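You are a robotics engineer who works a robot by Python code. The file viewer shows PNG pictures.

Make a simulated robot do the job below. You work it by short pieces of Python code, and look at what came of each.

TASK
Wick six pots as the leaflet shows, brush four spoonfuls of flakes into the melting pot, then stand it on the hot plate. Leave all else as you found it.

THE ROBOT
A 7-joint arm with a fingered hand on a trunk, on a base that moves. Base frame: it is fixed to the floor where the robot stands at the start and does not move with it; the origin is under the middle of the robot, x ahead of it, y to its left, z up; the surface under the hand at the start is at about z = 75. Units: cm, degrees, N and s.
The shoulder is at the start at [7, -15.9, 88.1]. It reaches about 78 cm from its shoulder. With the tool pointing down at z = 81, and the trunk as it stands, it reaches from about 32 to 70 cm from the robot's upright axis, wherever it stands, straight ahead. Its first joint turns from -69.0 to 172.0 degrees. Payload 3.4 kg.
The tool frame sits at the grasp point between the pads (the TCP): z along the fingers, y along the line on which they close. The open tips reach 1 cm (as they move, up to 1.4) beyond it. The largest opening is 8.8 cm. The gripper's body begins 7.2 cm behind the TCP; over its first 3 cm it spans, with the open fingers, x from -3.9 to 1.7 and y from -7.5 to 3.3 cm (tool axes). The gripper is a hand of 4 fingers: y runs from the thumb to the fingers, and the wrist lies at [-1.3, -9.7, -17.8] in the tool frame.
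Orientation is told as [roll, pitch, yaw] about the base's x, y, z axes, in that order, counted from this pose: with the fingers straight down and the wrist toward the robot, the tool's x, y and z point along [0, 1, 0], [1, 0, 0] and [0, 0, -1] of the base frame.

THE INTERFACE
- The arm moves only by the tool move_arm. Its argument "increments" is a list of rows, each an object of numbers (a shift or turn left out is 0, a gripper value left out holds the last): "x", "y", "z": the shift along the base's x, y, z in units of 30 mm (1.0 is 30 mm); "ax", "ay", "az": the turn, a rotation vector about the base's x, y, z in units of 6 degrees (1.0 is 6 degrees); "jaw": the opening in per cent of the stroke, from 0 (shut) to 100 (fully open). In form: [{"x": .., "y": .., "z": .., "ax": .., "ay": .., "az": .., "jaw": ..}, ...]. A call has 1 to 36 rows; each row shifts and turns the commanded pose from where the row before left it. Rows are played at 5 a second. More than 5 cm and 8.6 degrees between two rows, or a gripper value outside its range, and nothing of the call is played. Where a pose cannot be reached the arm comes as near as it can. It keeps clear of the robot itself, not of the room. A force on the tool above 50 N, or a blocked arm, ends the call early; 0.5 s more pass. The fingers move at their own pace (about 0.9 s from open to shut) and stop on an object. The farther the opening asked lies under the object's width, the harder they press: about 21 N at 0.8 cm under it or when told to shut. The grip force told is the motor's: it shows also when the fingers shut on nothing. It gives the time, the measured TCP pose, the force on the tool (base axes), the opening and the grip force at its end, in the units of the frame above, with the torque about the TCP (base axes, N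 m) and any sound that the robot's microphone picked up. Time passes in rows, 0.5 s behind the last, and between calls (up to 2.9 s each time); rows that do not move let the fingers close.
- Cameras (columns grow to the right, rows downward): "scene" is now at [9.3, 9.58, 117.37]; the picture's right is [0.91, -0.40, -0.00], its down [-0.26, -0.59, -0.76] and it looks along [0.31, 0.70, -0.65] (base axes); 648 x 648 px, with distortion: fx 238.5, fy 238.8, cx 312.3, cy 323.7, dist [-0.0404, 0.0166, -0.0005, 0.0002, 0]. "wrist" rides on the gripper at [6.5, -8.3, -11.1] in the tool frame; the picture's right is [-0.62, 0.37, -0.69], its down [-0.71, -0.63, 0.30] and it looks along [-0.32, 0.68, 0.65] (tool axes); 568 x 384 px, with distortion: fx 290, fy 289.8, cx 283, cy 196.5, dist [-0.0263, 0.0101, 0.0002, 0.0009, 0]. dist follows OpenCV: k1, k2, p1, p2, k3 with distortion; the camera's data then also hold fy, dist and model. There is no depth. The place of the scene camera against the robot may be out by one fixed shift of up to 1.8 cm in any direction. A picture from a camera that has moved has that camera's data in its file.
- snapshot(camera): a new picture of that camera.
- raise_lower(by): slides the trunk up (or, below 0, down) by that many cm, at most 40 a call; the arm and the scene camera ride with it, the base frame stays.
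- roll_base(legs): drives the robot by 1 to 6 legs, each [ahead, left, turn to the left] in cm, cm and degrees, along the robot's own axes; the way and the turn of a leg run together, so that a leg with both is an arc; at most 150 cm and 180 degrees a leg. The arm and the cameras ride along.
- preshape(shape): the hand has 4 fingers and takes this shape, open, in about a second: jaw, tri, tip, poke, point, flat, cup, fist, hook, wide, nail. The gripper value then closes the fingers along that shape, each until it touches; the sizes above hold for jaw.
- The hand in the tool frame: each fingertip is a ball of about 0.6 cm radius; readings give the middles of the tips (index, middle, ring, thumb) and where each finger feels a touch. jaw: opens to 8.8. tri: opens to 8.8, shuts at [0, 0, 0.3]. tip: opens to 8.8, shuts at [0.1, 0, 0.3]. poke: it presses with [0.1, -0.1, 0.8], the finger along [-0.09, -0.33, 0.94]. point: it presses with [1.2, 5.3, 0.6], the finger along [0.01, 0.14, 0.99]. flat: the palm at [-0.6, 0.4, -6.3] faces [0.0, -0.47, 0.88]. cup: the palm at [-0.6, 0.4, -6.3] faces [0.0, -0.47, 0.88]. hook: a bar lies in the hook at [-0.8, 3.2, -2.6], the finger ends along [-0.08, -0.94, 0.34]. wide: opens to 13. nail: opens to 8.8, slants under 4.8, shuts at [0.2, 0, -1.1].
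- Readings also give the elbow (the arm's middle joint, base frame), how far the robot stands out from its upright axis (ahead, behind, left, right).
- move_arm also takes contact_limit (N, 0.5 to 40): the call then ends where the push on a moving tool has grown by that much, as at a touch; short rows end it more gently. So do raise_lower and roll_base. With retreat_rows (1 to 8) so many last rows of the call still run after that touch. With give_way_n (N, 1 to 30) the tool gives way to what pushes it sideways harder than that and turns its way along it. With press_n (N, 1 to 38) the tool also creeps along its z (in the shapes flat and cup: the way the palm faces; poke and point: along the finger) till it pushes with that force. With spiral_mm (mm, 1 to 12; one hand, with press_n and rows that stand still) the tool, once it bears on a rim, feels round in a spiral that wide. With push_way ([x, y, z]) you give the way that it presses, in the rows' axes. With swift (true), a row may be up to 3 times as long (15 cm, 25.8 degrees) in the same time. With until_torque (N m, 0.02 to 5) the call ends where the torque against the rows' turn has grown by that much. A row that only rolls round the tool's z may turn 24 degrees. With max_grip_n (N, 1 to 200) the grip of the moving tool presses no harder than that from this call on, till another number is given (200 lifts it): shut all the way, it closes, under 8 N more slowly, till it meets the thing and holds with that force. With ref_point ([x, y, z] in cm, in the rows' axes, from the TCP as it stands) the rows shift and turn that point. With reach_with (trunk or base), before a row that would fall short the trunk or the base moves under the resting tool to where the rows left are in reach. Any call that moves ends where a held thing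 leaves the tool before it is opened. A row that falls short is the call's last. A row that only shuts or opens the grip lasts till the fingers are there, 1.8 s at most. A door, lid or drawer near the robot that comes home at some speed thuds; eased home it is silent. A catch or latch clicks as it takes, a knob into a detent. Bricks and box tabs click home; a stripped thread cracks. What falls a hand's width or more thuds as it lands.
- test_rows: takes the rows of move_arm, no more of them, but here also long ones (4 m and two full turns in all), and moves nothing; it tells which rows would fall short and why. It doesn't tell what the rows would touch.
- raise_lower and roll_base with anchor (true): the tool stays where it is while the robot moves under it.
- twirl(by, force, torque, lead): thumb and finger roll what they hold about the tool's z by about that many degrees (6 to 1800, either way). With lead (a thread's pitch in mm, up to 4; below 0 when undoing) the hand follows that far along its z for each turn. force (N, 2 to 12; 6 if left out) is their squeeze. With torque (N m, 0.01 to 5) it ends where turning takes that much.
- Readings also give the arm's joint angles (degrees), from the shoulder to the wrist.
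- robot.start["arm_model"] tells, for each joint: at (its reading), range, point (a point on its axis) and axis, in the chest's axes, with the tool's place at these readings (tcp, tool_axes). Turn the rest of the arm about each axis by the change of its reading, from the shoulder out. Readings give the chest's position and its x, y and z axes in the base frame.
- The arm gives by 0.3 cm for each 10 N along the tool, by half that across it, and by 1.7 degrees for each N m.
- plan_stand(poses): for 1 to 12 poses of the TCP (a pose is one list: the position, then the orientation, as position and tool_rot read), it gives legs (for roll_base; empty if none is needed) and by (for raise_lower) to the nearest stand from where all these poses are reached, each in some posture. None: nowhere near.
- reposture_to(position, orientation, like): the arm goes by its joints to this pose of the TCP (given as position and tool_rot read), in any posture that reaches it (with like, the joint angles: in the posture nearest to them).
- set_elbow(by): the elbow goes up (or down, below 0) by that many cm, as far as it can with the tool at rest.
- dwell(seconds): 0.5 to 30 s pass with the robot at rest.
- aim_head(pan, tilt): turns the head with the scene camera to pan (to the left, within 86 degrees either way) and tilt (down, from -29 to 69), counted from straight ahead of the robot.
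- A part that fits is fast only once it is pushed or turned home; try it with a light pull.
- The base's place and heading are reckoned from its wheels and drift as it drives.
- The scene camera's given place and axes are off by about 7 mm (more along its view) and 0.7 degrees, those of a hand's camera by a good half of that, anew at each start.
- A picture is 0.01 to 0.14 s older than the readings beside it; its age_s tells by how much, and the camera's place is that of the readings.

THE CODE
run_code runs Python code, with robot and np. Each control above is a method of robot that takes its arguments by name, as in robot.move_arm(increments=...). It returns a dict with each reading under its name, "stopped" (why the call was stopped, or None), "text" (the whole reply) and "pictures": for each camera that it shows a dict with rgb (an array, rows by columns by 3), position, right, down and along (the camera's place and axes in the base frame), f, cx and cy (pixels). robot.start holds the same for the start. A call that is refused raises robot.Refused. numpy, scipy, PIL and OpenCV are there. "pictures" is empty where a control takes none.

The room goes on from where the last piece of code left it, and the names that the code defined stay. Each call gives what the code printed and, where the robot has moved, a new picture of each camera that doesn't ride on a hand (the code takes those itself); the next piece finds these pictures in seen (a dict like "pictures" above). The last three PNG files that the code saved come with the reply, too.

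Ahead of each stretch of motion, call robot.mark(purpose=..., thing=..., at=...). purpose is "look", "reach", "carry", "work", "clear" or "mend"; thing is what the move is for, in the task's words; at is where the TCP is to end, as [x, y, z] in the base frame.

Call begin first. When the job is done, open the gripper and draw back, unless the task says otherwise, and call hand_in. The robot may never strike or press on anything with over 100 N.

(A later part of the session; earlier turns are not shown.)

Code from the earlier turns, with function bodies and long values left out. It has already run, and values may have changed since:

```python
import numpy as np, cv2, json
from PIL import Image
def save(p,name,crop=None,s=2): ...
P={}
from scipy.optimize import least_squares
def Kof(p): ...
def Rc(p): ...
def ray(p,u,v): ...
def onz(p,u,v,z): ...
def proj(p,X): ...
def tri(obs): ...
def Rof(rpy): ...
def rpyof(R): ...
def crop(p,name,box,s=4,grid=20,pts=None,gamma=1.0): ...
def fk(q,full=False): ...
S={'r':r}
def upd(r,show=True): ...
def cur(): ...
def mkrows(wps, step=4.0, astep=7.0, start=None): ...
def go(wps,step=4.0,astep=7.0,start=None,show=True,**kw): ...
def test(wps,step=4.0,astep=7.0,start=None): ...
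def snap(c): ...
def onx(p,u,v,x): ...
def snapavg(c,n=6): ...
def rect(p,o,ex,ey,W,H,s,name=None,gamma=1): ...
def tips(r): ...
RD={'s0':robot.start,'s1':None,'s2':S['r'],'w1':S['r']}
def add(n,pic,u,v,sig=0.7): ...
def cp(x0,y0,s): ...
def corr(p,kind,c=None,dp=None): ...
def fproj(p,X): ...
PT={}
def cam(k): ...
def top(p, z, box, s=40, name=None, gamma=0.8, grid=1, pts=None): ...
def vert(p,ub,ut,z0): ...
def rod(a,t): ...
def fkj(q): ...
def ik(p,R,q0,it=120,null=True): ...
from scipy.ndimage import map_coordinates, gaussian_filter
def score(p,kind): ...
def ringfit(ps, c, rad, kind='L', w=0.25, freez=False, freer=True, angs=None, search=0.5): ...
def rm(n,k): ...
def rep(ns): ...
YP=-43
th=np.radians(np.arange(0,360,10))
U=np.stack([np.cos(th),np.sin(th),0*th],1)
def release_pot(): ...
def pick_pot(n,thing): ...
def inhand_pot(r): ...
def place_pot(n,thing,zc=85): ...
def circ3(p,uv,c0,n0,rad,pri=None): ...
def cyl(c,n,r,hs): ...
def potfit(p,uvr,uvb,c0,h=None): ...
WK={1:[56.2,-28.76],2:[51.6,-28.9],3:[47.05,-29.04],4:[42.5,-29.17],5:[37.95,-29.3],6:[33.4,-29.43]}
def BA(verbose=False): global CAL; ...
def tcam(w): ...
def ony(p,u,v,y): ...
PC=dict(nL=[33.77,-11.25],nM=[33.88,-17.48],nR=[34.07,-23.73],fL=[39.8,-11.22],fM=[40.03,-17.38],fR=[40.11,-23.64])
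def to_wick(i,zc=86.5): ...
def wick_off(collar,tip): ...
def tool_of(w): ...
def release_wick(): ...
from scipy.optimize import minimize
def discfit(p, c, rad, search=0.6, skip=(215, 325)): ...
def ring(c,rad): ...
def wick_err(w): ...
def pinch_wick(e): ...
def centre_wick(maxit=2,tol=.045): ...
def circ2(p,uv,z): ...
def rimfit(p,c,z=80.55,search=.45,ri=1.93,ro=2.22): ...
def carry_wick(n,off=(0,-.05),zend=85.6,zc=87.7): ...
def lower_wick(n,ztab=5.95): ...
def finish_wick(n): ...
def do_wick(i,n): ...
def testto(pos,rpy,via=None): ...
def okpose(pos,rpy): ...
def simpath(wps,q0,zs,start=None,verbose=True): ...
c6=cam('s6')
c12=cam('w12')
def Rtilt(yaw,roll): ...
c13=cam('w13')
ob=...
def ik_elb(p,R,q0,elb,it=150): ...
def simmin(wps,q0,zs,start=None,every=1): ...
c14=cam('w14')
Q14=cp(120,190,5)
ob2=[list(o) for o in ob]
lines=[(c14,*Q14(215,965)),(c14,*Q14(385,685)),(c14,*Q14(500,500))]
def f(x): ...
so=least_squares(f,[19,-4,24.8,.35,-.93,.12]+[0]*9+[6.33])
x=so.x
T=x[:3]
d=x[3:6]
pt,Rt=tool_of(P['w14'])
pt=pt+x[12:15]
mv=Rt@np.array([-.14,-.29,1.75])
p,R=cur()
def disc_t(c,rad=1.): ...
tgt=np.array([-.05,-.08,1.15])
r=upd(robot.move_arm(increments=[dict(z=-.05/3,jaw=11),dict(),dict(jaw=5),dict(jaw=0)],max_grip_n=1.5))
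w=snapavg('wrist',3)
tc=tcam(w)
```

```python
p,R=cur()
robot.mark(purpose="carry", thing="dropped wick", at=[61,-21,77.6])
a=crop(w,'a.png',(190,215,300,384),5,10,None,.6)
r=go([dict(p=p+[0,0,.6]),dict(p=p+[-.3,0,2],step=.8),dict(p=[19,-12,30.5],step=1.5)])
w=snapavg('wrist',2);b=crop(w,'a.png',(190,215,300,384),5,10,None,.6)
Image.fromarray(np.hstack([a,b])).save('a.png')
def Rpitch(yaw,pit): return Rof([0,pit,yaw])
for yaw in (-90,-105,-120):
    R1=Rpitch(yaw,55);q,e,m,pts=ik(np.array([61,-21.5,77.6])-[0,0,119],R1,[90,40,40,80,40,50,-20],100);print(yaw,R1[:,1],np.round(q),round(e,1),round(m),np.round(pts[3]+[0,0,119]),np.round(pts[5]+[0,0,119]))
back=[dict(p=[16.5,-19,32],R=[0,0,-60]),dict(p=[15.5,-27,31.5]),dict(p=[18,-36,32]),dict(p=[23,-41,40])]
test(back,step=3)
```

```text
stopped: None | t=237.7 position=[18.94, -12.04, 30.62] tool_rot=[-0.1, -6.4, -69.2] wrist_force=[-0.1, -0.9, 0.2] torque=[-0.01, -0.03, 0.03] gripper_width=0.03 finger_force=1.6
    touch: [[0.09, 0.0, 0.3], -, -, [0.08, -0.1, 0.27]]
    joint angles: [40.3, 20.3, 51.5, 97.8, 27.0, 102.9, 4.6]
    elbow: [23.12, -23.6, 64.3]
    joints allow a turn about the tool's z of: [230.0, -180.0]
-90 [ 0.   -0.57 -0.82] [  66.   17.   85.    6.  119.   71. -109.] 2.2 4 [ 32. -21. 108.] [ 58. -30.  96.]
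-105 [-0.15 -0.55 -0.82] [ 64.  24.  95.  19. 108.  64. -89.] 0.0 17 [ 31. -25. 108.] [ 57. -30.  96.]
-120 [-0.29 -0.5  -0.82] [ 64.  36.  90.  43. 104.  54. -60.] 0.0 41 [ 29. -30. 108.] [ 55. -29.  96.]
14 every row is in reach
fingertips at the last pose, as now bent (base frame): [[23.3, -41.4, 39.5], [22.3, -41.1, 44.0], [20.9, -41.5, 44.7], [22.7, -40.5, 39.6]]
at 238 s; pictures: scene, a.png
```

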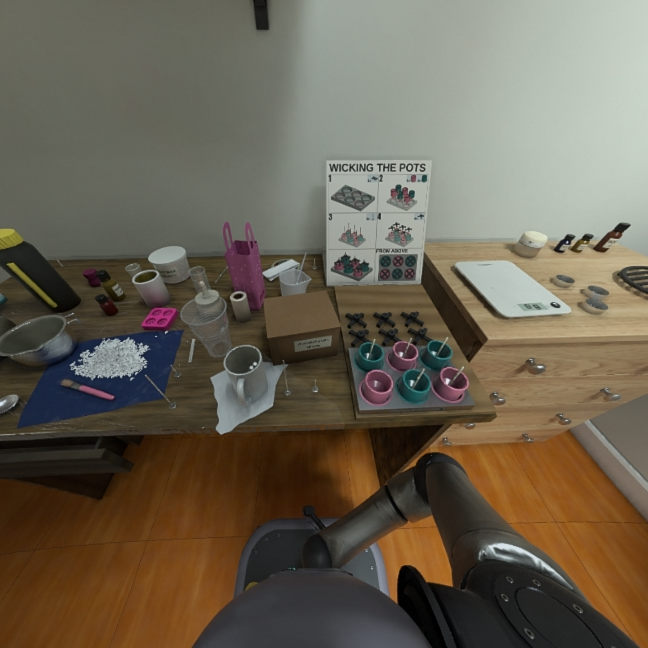

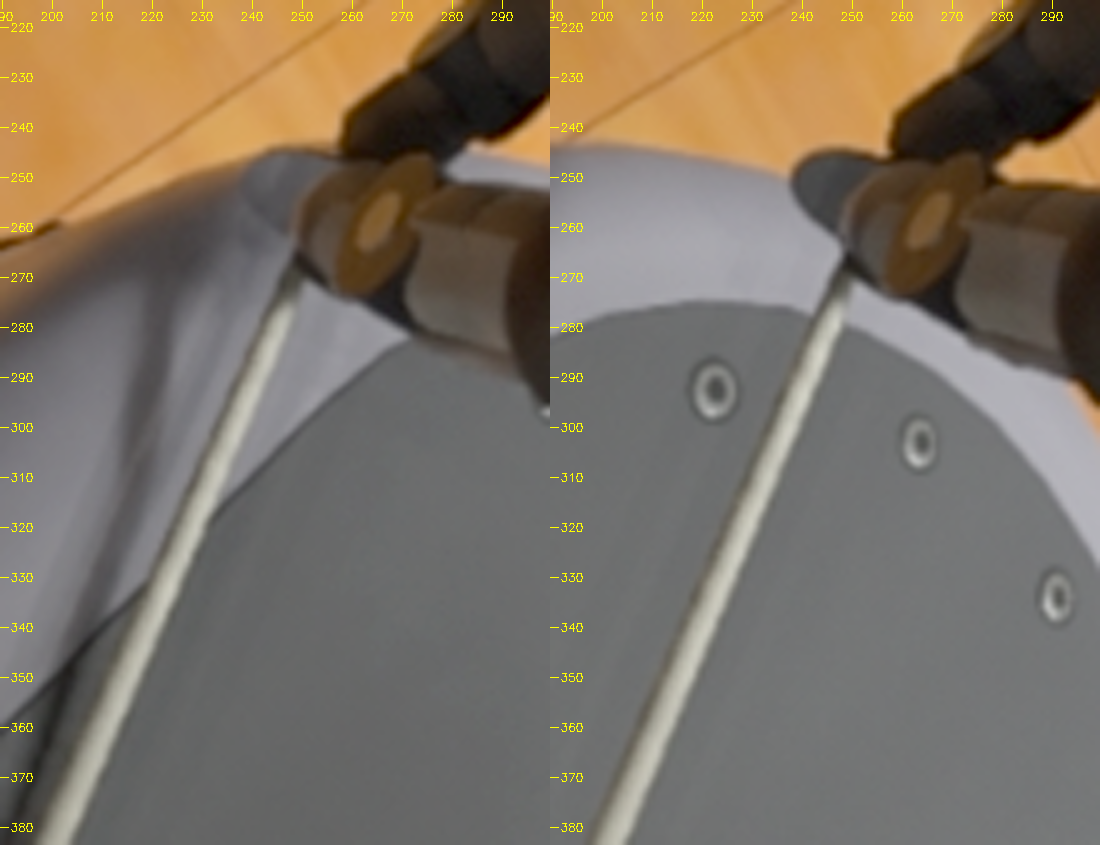

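```python
r=go(back,step=3)
if r['stopped'] is None:
    r=upd(robot.raise_lower(by=33))
    w=snapavg('wrist',2);crop(w,'a.png',(190,215,300,384),5,10,None,.6)
    RS=Rpitch(-120,52)
    up=[dict(p=[25,-42,84],R=[0,0,-60]),dict(p=[33,-38,90]),dict(p=[48,-28,89],R=Rpitch(-90,25)),dict(p=[60.5,-21.5,82],R=RS)]
    test(up+[dict(p=[61,-21.5,77.6])])
```

```text
stopped: None | t=241.1 position=[23.1, -40.93, 39.98] tool_rot=[0.1, -0.2, -60.2] wrist_force=[-0.5, -0.5, 0.1] torque=[-0.01, 0.0, 0.03] gripper_width=0.03 finger_force=1.3
    touch: [[0.03, 0.1, 0.36], -, -, [0.1, -0.07, 0.29]]
    joint angles: [98.9, 91.7, 11.9, 117.7, -1.0, 59.1, -36.8]
    elbow: [7.19, -43.84, 83.31]
    joints allow a turn about the tool's z of: [220.0, -240.0]
stopped: None | t=245.7 position=[23.08, -41.01, 72.93] tool_rot=[0.1, -0.3, -60.2] wrist_force=[0.2, 0.9, -0.5] torque=[0.01, -0.02, -0.02] gripper_width=0.03 finger_force=1.7
    touch: [[0.06, -0.02, 0.43], -, -, [0.0, -0.08, 0.32]]
    joint angles: [105.4, 91.8, 5.4, 117.5, -1.2, 59.2, -36.7]
    elbow: [7.03, -43.83, 116.09]
20 every row is in reach
fingertips at the last pose, as now bent (base frame): [[61.0, -21.5, 77.0], [58.8, -23.7, 80.4], [57.4, -23.4, 81.1], [61.2, -20.9, 77.9]]
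at 246 s; pictures: scene, a.png
```

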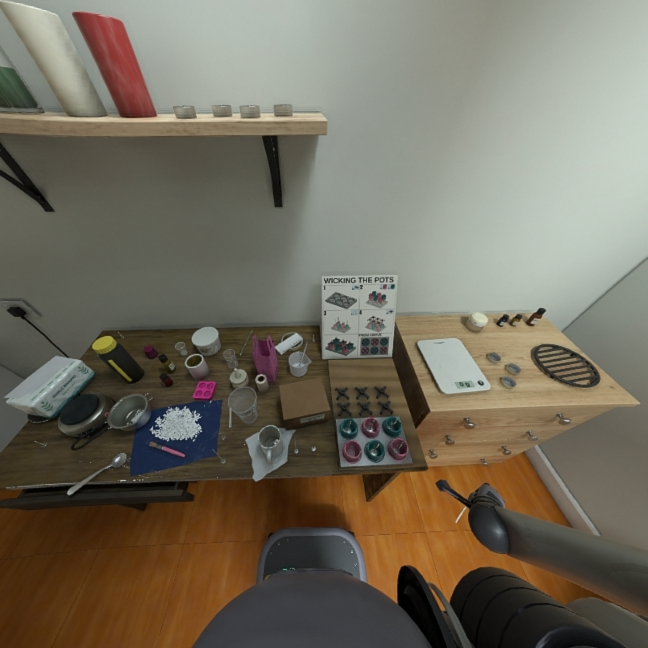

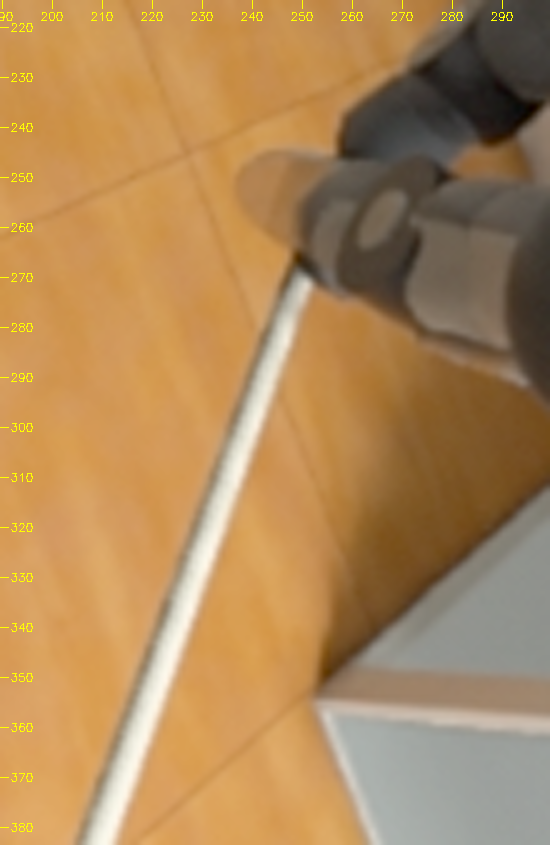

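```python
r=go(up[:3]+[dict(p=[60.8,-21.5,80.5],R=RS)]);print(r['fingertips'])
w=snapavg('wrist',3);P['w16']=w;RD['w16']=r;s=snapavg('scene',3)
crop(w,'a.png',(130,150,400,384),4,10,None,.6);crop(s,'b.png',(320,310,420,400),9,10,None,.6);
```

```text
stopped: None | t=249.9 position=[60.86, -21.36, 80.3] tool_rot=[-0.3, 52.1, -119.8] wrist_force=[0.4, 0.4, -0.5] torque=[0.01, -0.02, -0.02] gripper_width=0.02 finger_force=1.8
    touch: [[0.04, -0.04, 0.54], -, -, [0.11, -0.07, 0.39]]
    joint angles: [74.5, 38.5, 75.0, 51.9, 109.4, 53.5, -53.9]
    elbow: [29.72, -31.07, 111.85]
    joints allow a turn about the tool's z of: [20.0, -150.0]
[[0.06, 0.35, 0.3], [-0.69, -0.28, -4.12], [-2.17, -0.56, -4.99], [-0.05, -0.53, 0.2]]
at 250 s; pictures: scene, a.png, b.png
```

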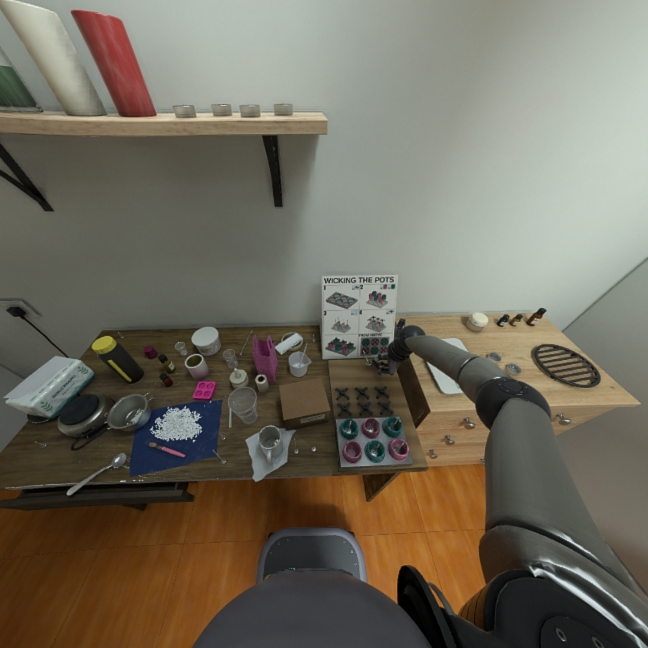

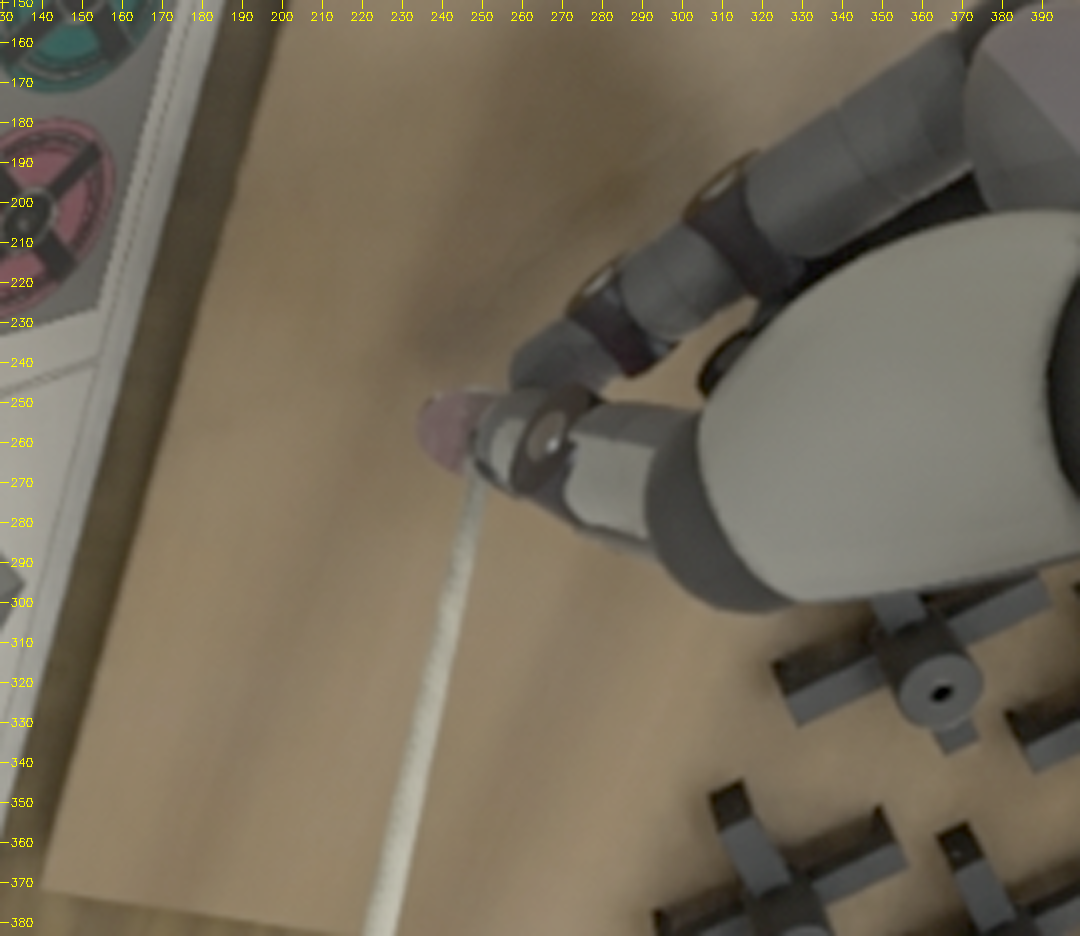

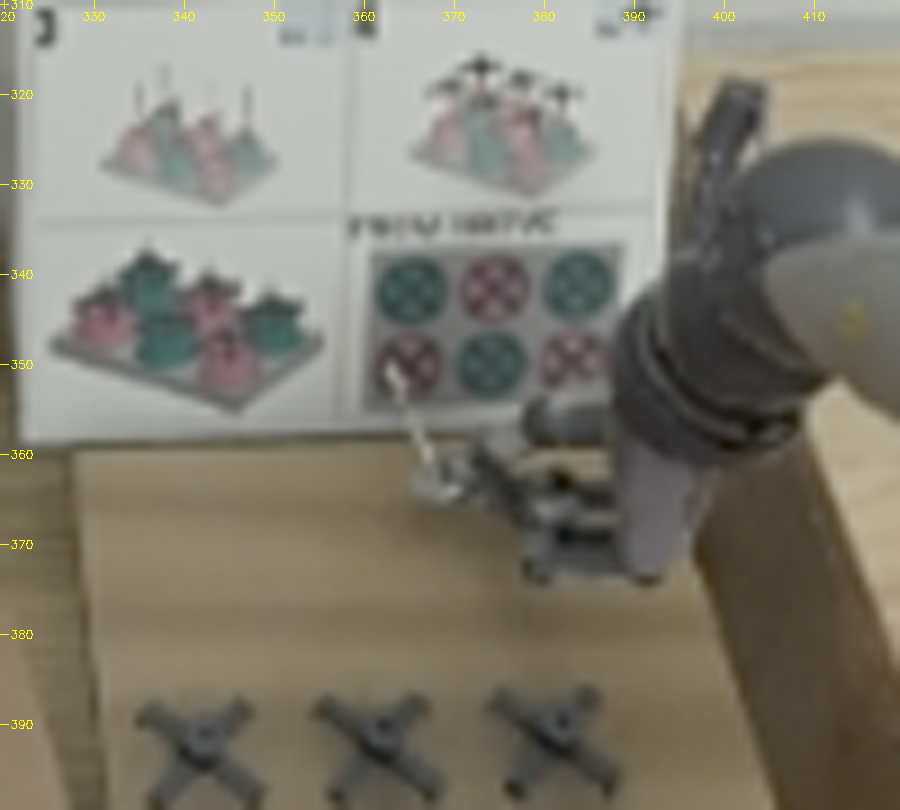

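```python
cw=corr(w,'w');cs=corr(s,'s');Q=cp(130,150,4)
o1,d1=ray(cw,*Q(474,490));o2,d2=ray(cw,*Q(381,930));n=np.cross(d1,d2)
Qs=cp(320,310,9)
o,d_=ray(cs,*Qs(392,368));tipp=o+d_*((o1-o)@n)/(d_@n);o,d_=ray(cs,*Qs(437,478));tabp=o+d_*((o1-o)@n)/(d_@n)
p,R=cur();u=(tipp-tabp)/np.linalg.norm(tipp-tabp);print(tipp,tabp,np.linalg.norm(tipp-tabp),u,'tilt',np.degrees(np.arccos(u[2])),'tool',R.T@u,R.T@(tabp-p))
print(proj(cs,tips(S['r'])))
```

```text
[ 61.82 -17.62  86.08] [ 61.39 -20.22  79.92] 6.698207279035769 [0.07 0.39 0.92] tilt 23.10986225879165 tool [-0.14 -0.95 -0.27] [-0.11 -0.47  1.23]
[[371.62 363.83]
 [381.74 363.49]
 [382.39 366.1 ]
 [370.61 362.21]]
at 250 s; pictures: none, as the robot has not moved
```

```python
h=np.array([.5,.866,0])
r=go([dict(p=[p[0],p[1],78.2],step=1.1),dict(p=[p[0],p[1],77.15],step=.3)],contact_limit=4)
w=snap('wrist');a=crop(w,'a.png',(150,180,330,384),3,10,None,.6)
p,R=cur()
robot.mark(purpose="clear", thing="dropped wick", at=[float(v) for v in p-3.5*h+[0,0,2]])
r=go([dict(p=p-.5*h+[0,0,.2],jaw=7),dict(p=p-1.8*h+[0,0,.5]),dict(p=p-3.5*h+[0,0,2]),dict(),dict()])
w=snapavg('wrist',2);b=crop(w,'a.png',(100,180,330,384),3,10,None,.6);Image.fromarray(np.hstack([a,b])).save('a.png')
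s=snapavg('scene',3);crop(s,'b.png',(320,310,420,400),9,10,None,.6);
```

```text
stopped: None | t=251.9 position=[60.97, -21.47, 77.36] tool_rot=[-0.3, 52.1, -119.8] wrist_force=[1.0, -0.5, 1.8] torque=[-0.07, 0.08, 0.01] gripper_width=0.02 finger_force=1.6
    touch: [[0.1, -0.02, 0.45], [-0.93, 3.12, -2.12], -, [0.08, -0.12, 0.32]]
    joint angles: [70.1, 34.3, 76.2, 43.8, 111.4, 52.1, -58.7]
    elbow: [30.14, -29.11, 110.08]
    joints allow a turn about the tool's z of: [10.0, -130.0]
stopped: None | t=253.6 position=[59.22, -24.39, 79.35] tool_rot=[-0.2, 52.1, -119.8] wrist_force=[0.4, 0.5, 0.2] torque=[0.05, 0.0, 0.0] gripper_width=0.71 finger_force=0.0
    mean force: [-0.26, -0.15, 0.25]
    joint angles: [73.0, 43.0, 75.2, 54.0, 109.8, 52.2, -56.9]
    elbow: [28.2, -32.73, 111.92]
    joints allow a turn about the tool's z of: [20.0, -140.0]
at 254 s; pictures: scene, a.png, b.png
```

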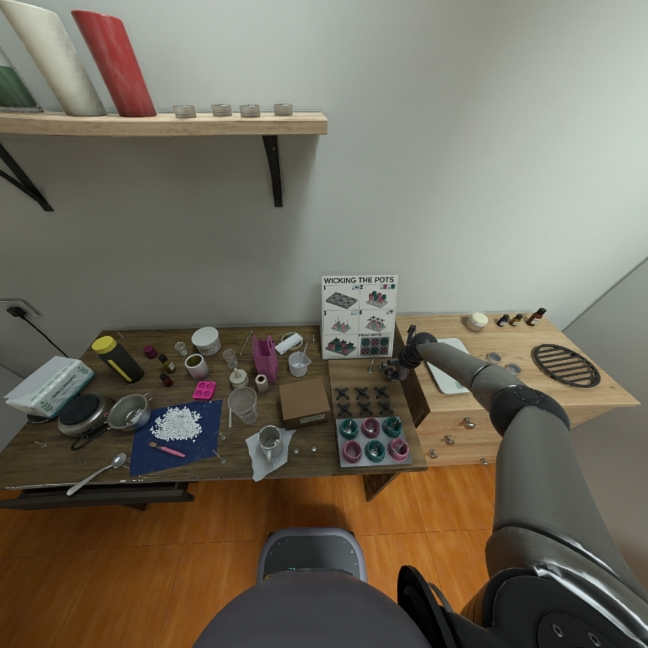

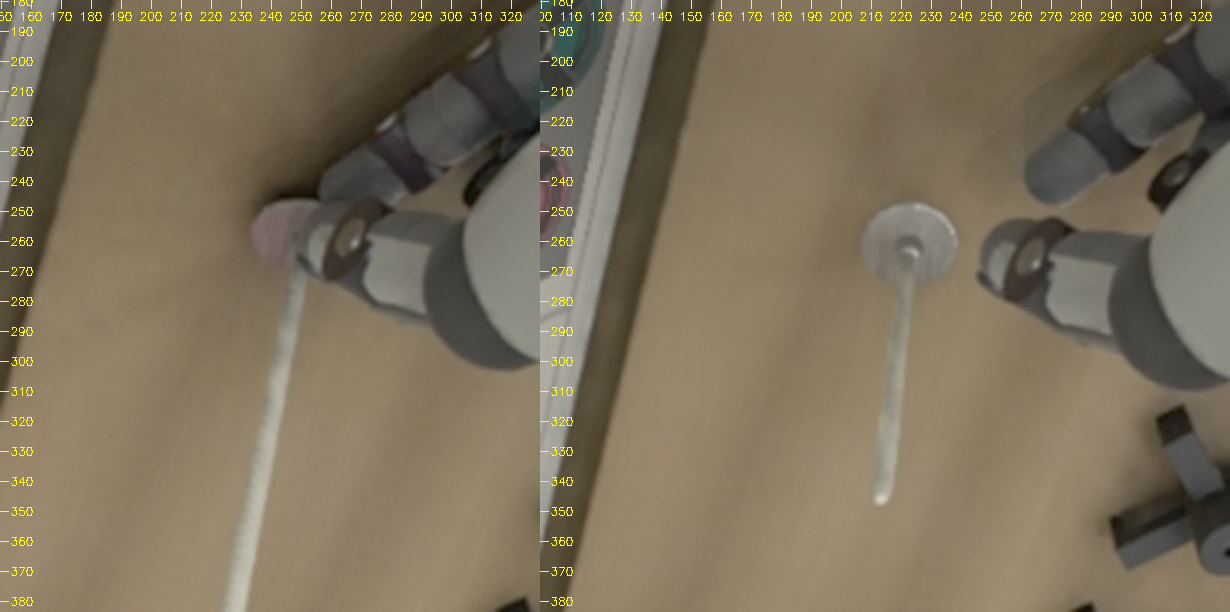

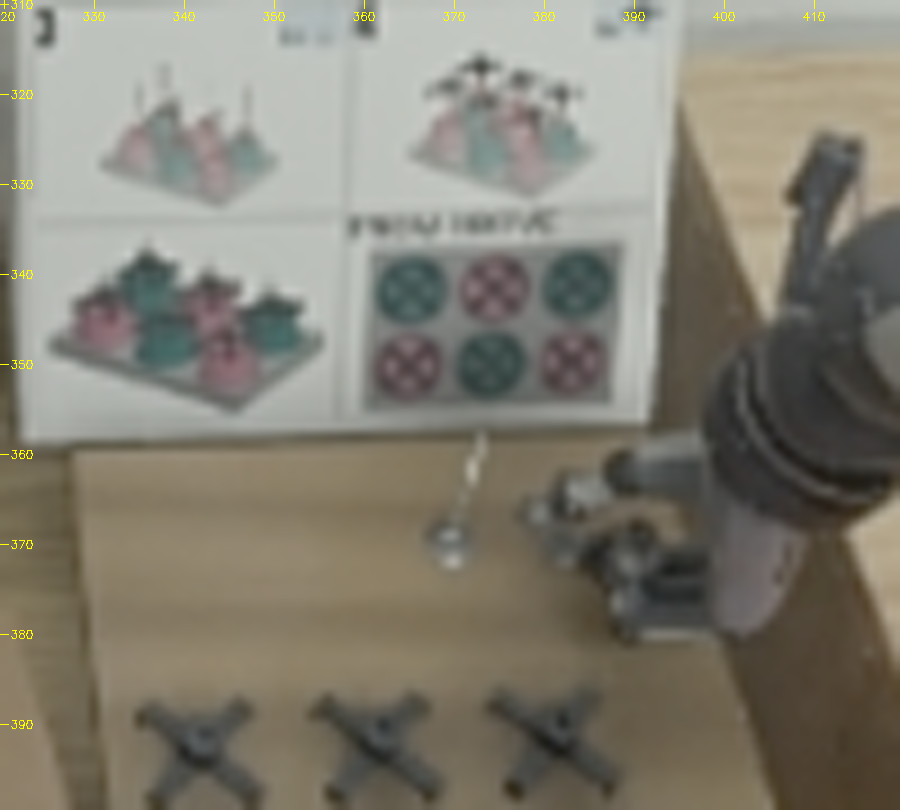

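```python
cw=corr(w,'w');c=onz(cw,222.8,260.8,76.2);print(c,onz(cw,213.5,346,82.9))
WK[6]=c[:2]
p,R=cur();robot.mark(purpose="reach", thing="dropped wick", at=[float(c[0]),float(c[1]),82.2])
r=go([dict(p=[p[0]-.3,p[1]-.5,85]),dict(p=[p[0],p[1]+1,87.5],R=[0,10,-65],jaw=22)],show=False)
r=to_wick(6)
et=centre_wick()
if abs(et[0])<.06:
    x=pinch_wick(np.zeros(2));print('offset in pinch',x)
    w=snapavg('wrist',2);crop(w,'b.png',(185,220,300,295),6,10,None,.6)
```

```text
[ 60.79 -21.37  76.2 ] [ 60.75 -21.27  82.9 ]
stopped: None | t=258.8 position=[60.78, -21.04, 82.12] tool_rot=[-0.1, -0.3, -42.9] wrist_force=[1.4, 0.7, 0.7] torque=[-0.02, 0.0, -0.01] gripper_width=2.0 finger_force=0.1
    joint angles: [89.1, 30.0, 52.1, 72.5, 56.8, 57.1, -71.5]
    elbow: [32.23, -27.84, 116.87]
    joints allow a turn about the tool's z of: [50.0, -50.0]
wick at [ 60.86 -21.36  76.2 ] 1.59 in tool [-0.22  0.3   0.3 ]
err tool [-0.15  0.3 ]
wick at [ 60.96 -21.44  76.18] 1.62 in tool [-0.04  0.01  0.3 ]
err tool [0.03 0.01]
stopped: None | t=262.1 position=[61.06, -21.33, 82.1] tool_rot=[-0.1, -0.4, -42.8] wrist_force=[1.0, 0.1, 0.8] torque=[0.05, 0.04, -0.01] gripper_width=0.0 finger_force=0.5
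    mean force: [0.03, 0.01, 0.01]
    touch: [[0.07, -0.06, 0.26], -, -, [-0.01, -0.29, 0.25]]
    joint angles: [89.1, 30.2, 52.0, 72.2, 56.9, 56.7, -71.9]
    elbow: [32.22, -27.98, 116.88]
    joints allow a turn about the tool's z of: [50.0, -50.0]
[0.19, 0.34, 0.37] [0.05, -0.92, 0.3]
offset in pinch 0.030000000000000002
at 262 s; pictures: scene, a.png, b.png
```

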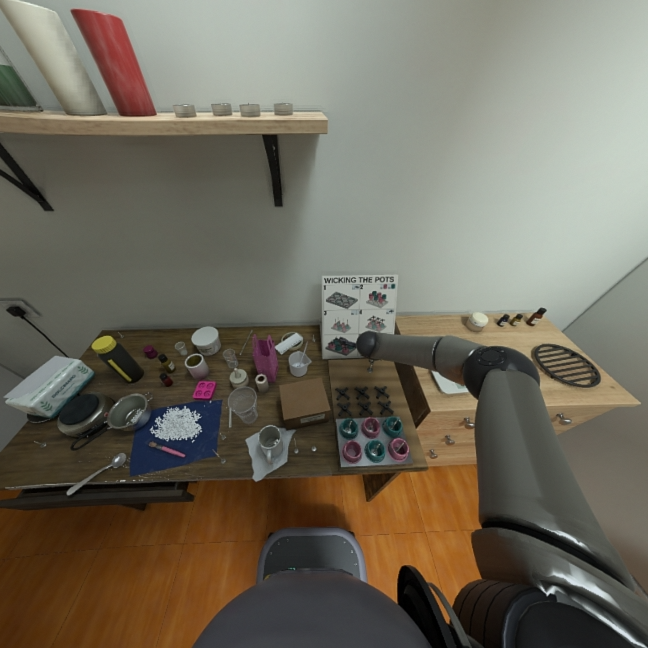

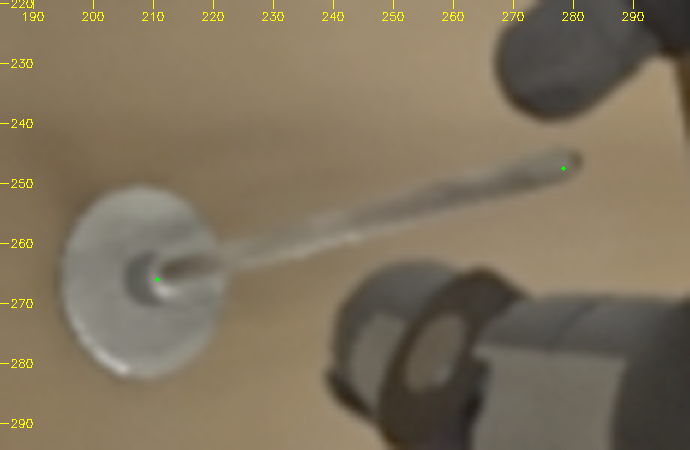

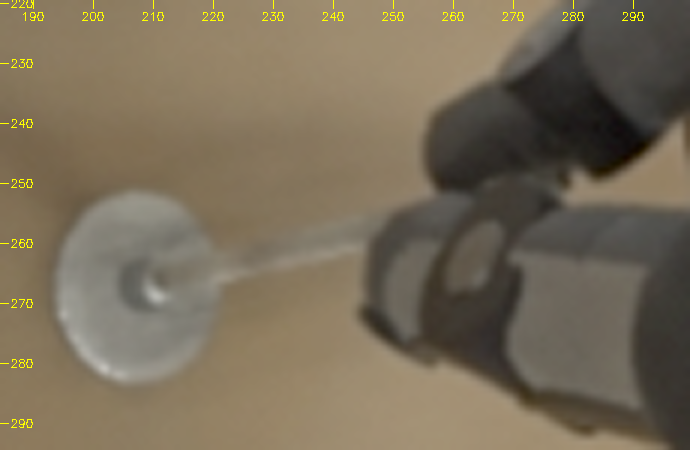

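```python
p,R=cur();t=np.array(PC['nL'])+[.1,-.05]
robot.mark(purpose="carry", thing="wick", at=[float(t[0]),float(t[1]),83.05])
wps=[dict(p=p+[0,0,.7],R=[0,0,YP]),dict(p=p+[-.4,.15,2.4]),dict(p=p+[-2,.8,4]),dict(p=[55,-18.7,87.3],step=2.5),dict(p=[45,-14.6,88],step=3),dict(p=[38,-14.3,87.8],step=2.5),dict(p=[36.2,-13.7,87.7]),dict(p=[34.7,-12.3,87.6]),dict(p=[t[0]+.2,t[1]-.25,87.4]),dict(p=[*t,86.9]),dict(p=[*t,85.6],step=.7)]
tt=test(wps)
if 'every row' in tt['text']:
    r=go(wps)
    if r['stopped'] is None:
        r=lower_wick('nL')
        if r is not None:
            release_wick()
            w=snapavg('wrist',3);cw=corr(w,'w');rim,v=rimfit(cw,PC['nL'],search=.3)
            b=crop(w,'a.png',(160,200,310,310),5,10,fproj(cw,np.vstack([ring(rim,2.07),[[*rim[:2],83.8],[*rim[:2],80.55],[*rim[:2],77.6]]])),.55)
            Image.fromarray(np.hstack([S['im'],b])).save('a.png')
```

```text
18 every row is in reach
fingertips at the last pose, as now bent (base frame): [[34.1, -11.6, 85.4], [33.1, -11.9, 89.8], [31.9, -12.7, 90.5], [33.1, -10.9, 85.4]]
stopped: None | t=266.2 position=[33.83, -11.5, 85.74] tool_rot=[0.2, 0.0, -42.9] wrist_force=[-0.3, 0.4, 0.0] torque=[0.01, -0.01, -0.01] gripper_width=0.0 finger_force=1.0
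    touch: [[0.12, -0.25, 0.25], -, -, [0.08, -0.39, 0.28]]
    joint angles: [91.9, 36.4, 49.2, 136.8, 42.2, 95.7, -26.3]
    elbow: [30.7, -30.74, 118.25]
    joints allow a turn about the tool's z of: [250.0, -310.0]
rim [ 33.83 -11.27  80.55] 1.68 tab [ 33.52 -11.25  79.78] 1.78 pin [ 33.77 -11.43  85.43]
tilt [-1.84 -2.55  0.  ] shift [0.06 0.16]
stopped: None | t=268.5 position=[33.73, -11.47, 83.14] tool_rot=[0.6, -2.9, -42.9] wrist_force=[-0.5, -0.8, 0.5] torque=[-0.02, 0.01, 0.01] gripper_width=0.0 finger_force=0.4
    touch: [[0.11, -0.19, 0.35], -, -, [0.07, -0.43, 0.25]]
    joint angles: [87.5, 31.9, 46.6, 132.7, 37.8, 97.2, -22.3]
    elbow: [31.69, -29.23, 116.12]
    joints allow a turn about the tool's z of: [250.0, -360.0]
at 271 s; pictures: scene, a.png
```

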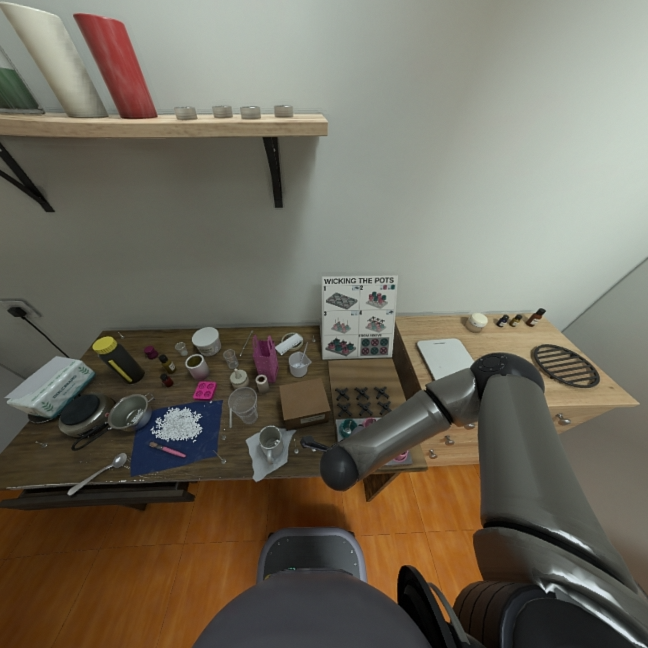

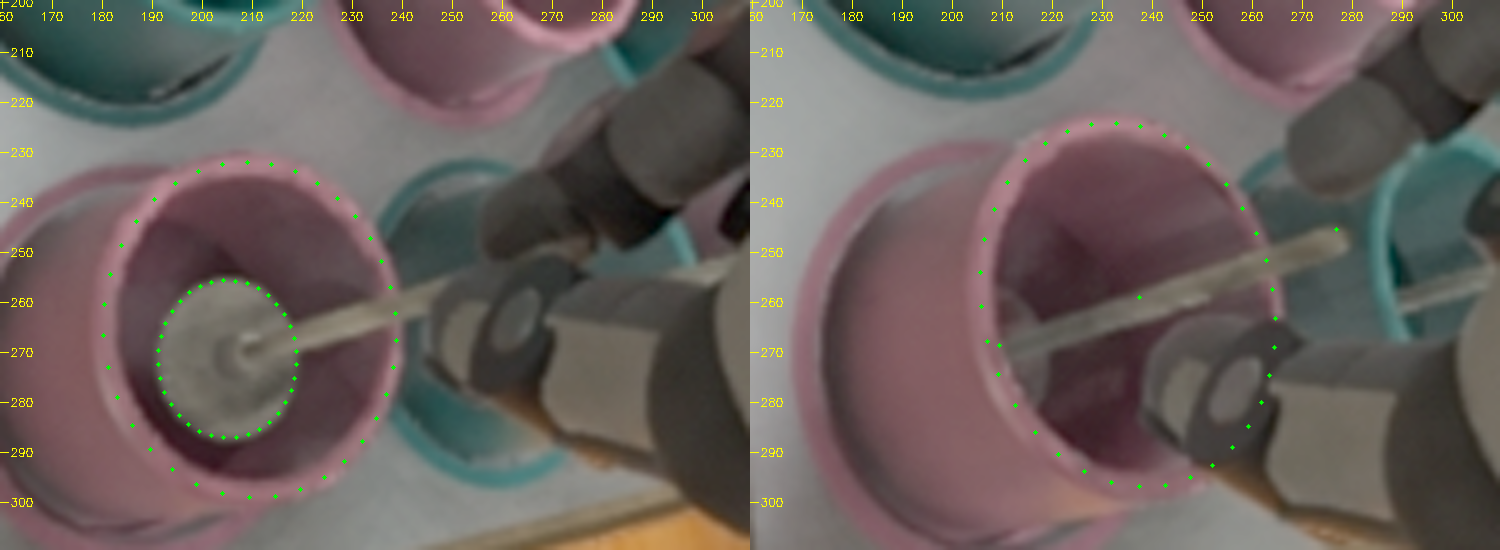

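```python
def crossmodel(c,ang,zt,L=2.6,wd=.4):
    pts=[]
    for k in range(4):
        a=np.radians(ang+90*k);u=np.array([np.cos(a),np.sin(a),0]);v=np.array([-u[1],u[0],0])
        for sg in(-1,1):
            for z in (zt,76.12): pts.append([*(np.array([c[0],c[1],0])+L*u+sg*wd*v)[:2],z])
    return np.array(pts)
ims=[]
for k,n in(('w9','crFR'),('w11','crFR'),('w16','crBM')):
    ck=cam(k);uv=fproj(ck,PT[n]-[0,0,.8])[0].astype(int)
    pts=fproj(ck,np.vstack([crossmodel(PT[n],46.7,77.0),ring([*PT[n][:2],78.13],.75)[::3]]))
    box=(uv[0]-45,min(uv[1]-45,294),uv[0]+45,min(uv[1]+45,384))
    ims.append(crop(P[k],'a.png',box,6,10,pts,.45))
Image.fromarray(np.hstack(ims)).save('a.png')
ims=[]
for k,n in(('w9','crFR'),('w5','crFL')):
    ck=cam(k);uv=fproj(ck,PT[n]-[0,0,.8])[0].astype(int)
    ims.append(crop(P[k],'b.png',(uv[0]-42,uv[1]-42,uv[0]+42,uv[1]+42),9,10,None,.45))
Image.fromarray(np.hstack(ims)).save('b.png')
```

```text
at 271 s; pictures: a.png, b.png
```

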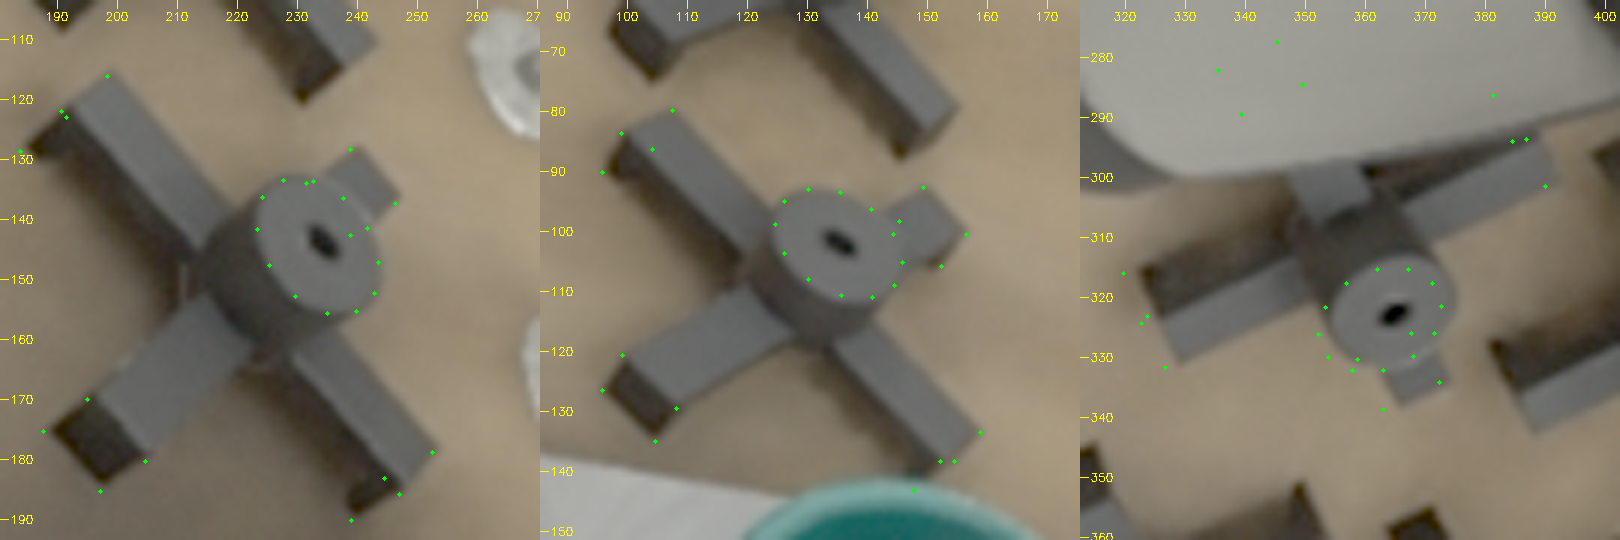

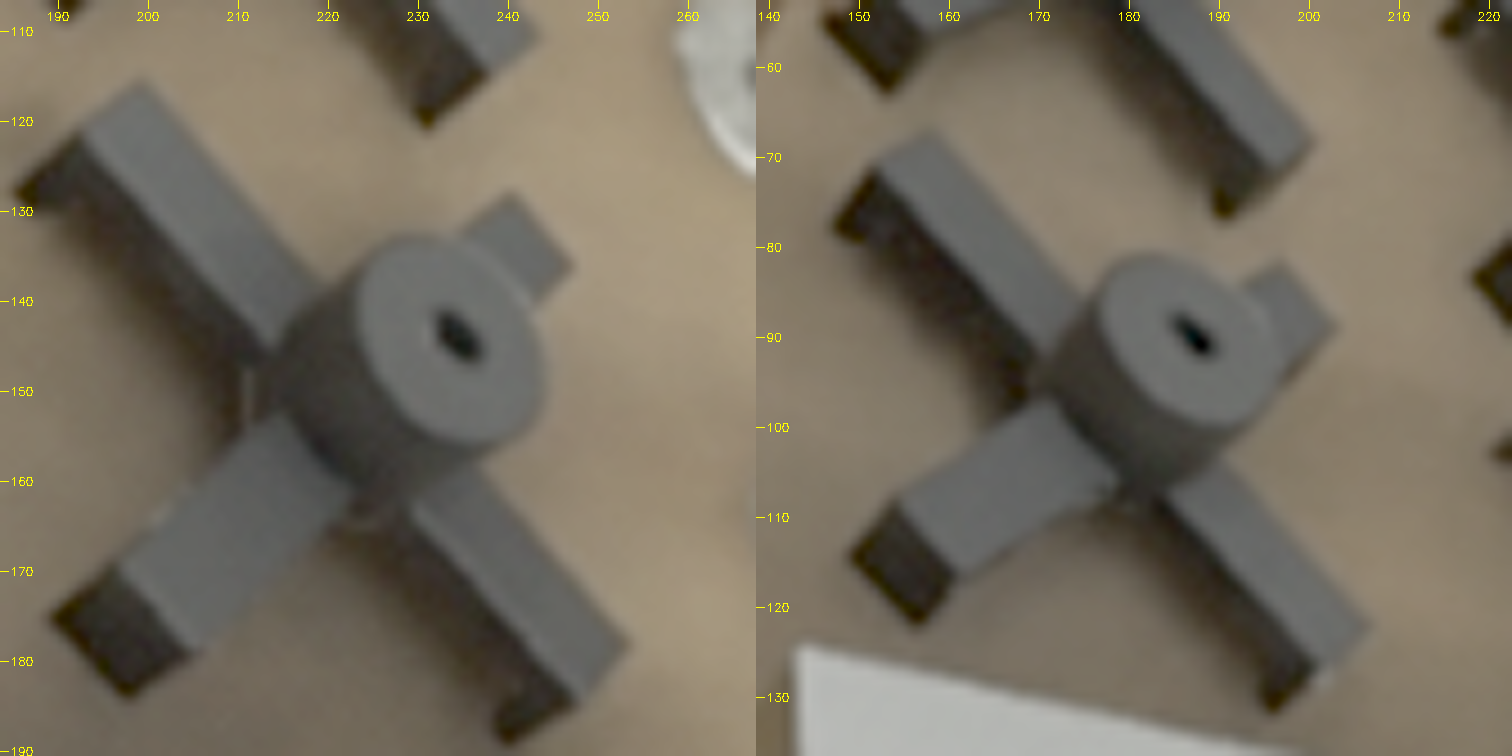

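```python
def holefit(p,c,search=.5):
    im=gaussian_filter(p['rgb'].astype(float).mean(2),.7);c=np.array(c,float)
    def val(c):
        f=lambda X:map_coordinates(im,fproj(p,X)[:,::-1].T,order=1,mode='nearest')
        a=f(np.vstack([c+.12*U[::3],c+.04*U[::9]])).mean();b=f(c+.42*U);return (np.percentile(b,30)-a)/(np.percentile(b,50)+1)
    g=np.arange(-search,search+.01,.05);b=max((val(c+[a,b,0]),a,b) for a in g for b in g);c=c+[b[1],b[2],0]
    o=minimize(lambda x:-val(c+[x[0],x[1],0]),[0,0],method='Nelder-Mead',options=dict(initial_simplex=[[0,0],[.04,0],[0,.04]],xatol=.002))
    return c+[*o.x,0],round(-o.fun,2)
CR={n:PT['cr'+n][:2].copy() for n in('FL','FM','FR','BL','BM','BR')}
REFC=np.array([-.05,-.03])
def hub_err():
    w=snapavg('wrist',3);cw=corr(w,'w');pt,Rt=tool_of(w);p,R=cur();dz=(pt[2]-p[2])/2
    c,v=holefit(cw,[pt[0],pt[1],78.13+dz]);g=Rt.T@(c-pt);print('hole',c,v,'in tool',g)
    S['ima']=crop(w,'a.png',(200,190,330,320),6,10,fproj(cw,np.vstack([ring(c,.75)[::2],[c]])),.5)
    return Rt[:2,:2]@(g[:2]-REFC),g[:2]-REFC,v
def to_cross(n,yaw=YP,zc=86.3):
    p,R=cur();t=CR[n]-Rof([0,0,yaw])[:2,:2]@REFC
    robot.mark(purpose="reach", thing="centring cross", at=[float(t[0]),float(t[1]),78.0])
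    d=t-p[:2];d/=np.linalg.norm(d)
    go([dict(p=[p[0],p[1],zc-.9],step=1.5),dict(p=[*(p[:2]+1.5*d),zc]),dict(p=[*(t-2*d),zc],R=[0,0,yaw],jaw=31),dict(p=[*(t-.4*d),84.8]),dict(p=[*t,82.5]),dict(p=[*t,80.3],step=2.2)],show=False)
    return go([dict(p=[*t,78.05],R=[0,0,yaw],step=.8)],contact_limit=6)
r=to_cross('FR')
e,et,v=hub_err();print(e,et)
```

```text
stopped: None | t=275.0 position=[47.0, -23.64, 78.22] tool_rot=[0.1, 0.1, -43.2] wrist_force=[0.0, 0.1, 1.3] torque=[-0.02, 0.0, -0.02] gripper_width=2.76 finger_force=0.1
    touch: [-, -, -, [0.33, -2.3, 0.98]]
    joint angles: [91.4, 45.5, 41.6, 104.6, 36.3, 63.7, -47.8]
    elbow: [28.01, -34.5, 117.49]
    joints allow a turn about the tool's z of: [270.0, -230.0]
hole [ 46.78 -23.54  78.1 ] 0.77 in tool [-0.25 -0.1   0.06]
[-0.18 -0.1 ] [-0.2  -0.07]
at 275 s; pictures: scene, a.png
```

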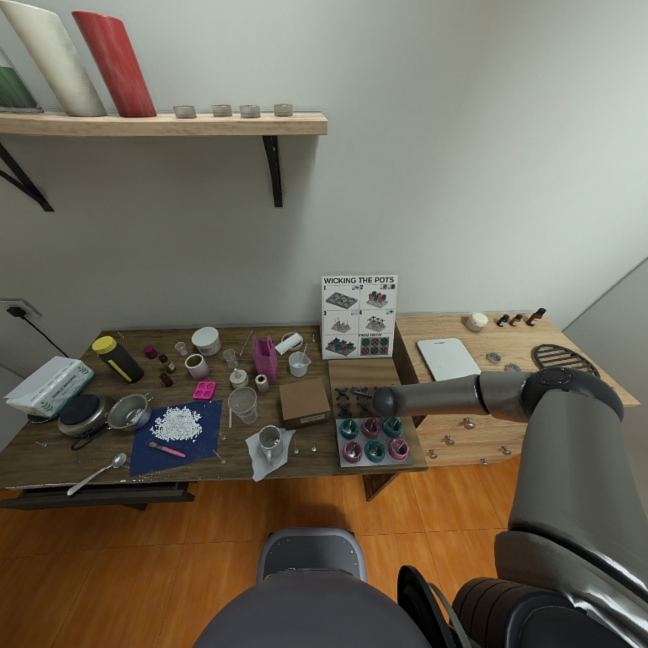

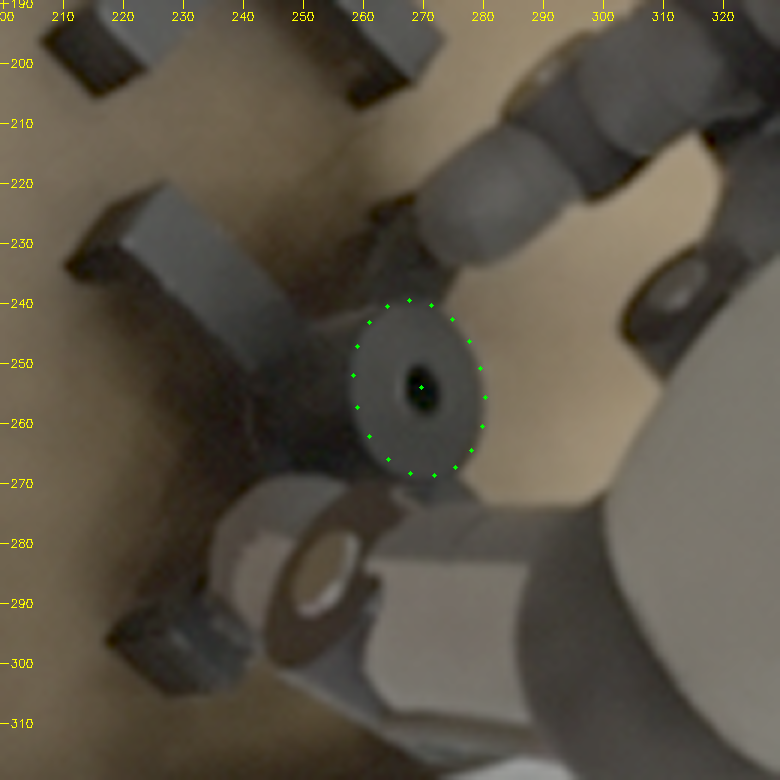

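```python
YC=-88.3
p,R=cur();t=p[:2]+e+Rof([0,0,YP])[:2,:2]@REFC-Rof([0,0,YC])[:2,:2]@REFC
robot.mark(purpose="reach", thing="centring cross", at=[float(t[0]),float(t[1]),77.8])
go([dict(p=[*t,78.8]),dict(p=[*t,78.9],R=[0,0,YC])],show=False)
r=go([dict(p=[*t,77.8],R=[0,0,YC],step=.5)],contact_limit=6)
e,et,v=hub_err();print(e,et)
```

```text
stopped: None | t=278.2 position=[46.9, -23.84, 77.75] tool_rot=[-0.1, -0.2, -88.5] wrist_force=[0.8, -1.4, 0.6] torque=[0.0, 0.02, 0.01] gripper_width=2.83 finger_force=0.0
    joint angles: [82.8, 36.5, 53.9, 88.1, 63.0, 81.8, -26.7]
    elbow: [30.33, -30.62, 114.96]
    joints allow a turn about the tool's z of: [220.0, -270.0]
hole [ 46.73 -23.49  78.11] 0.76 in tool [-0.18 -0.27 -0.4 ]
[-0.14  0.24] [-0.13 -0.24]
at 278 s; pictures: scene, a.png
```

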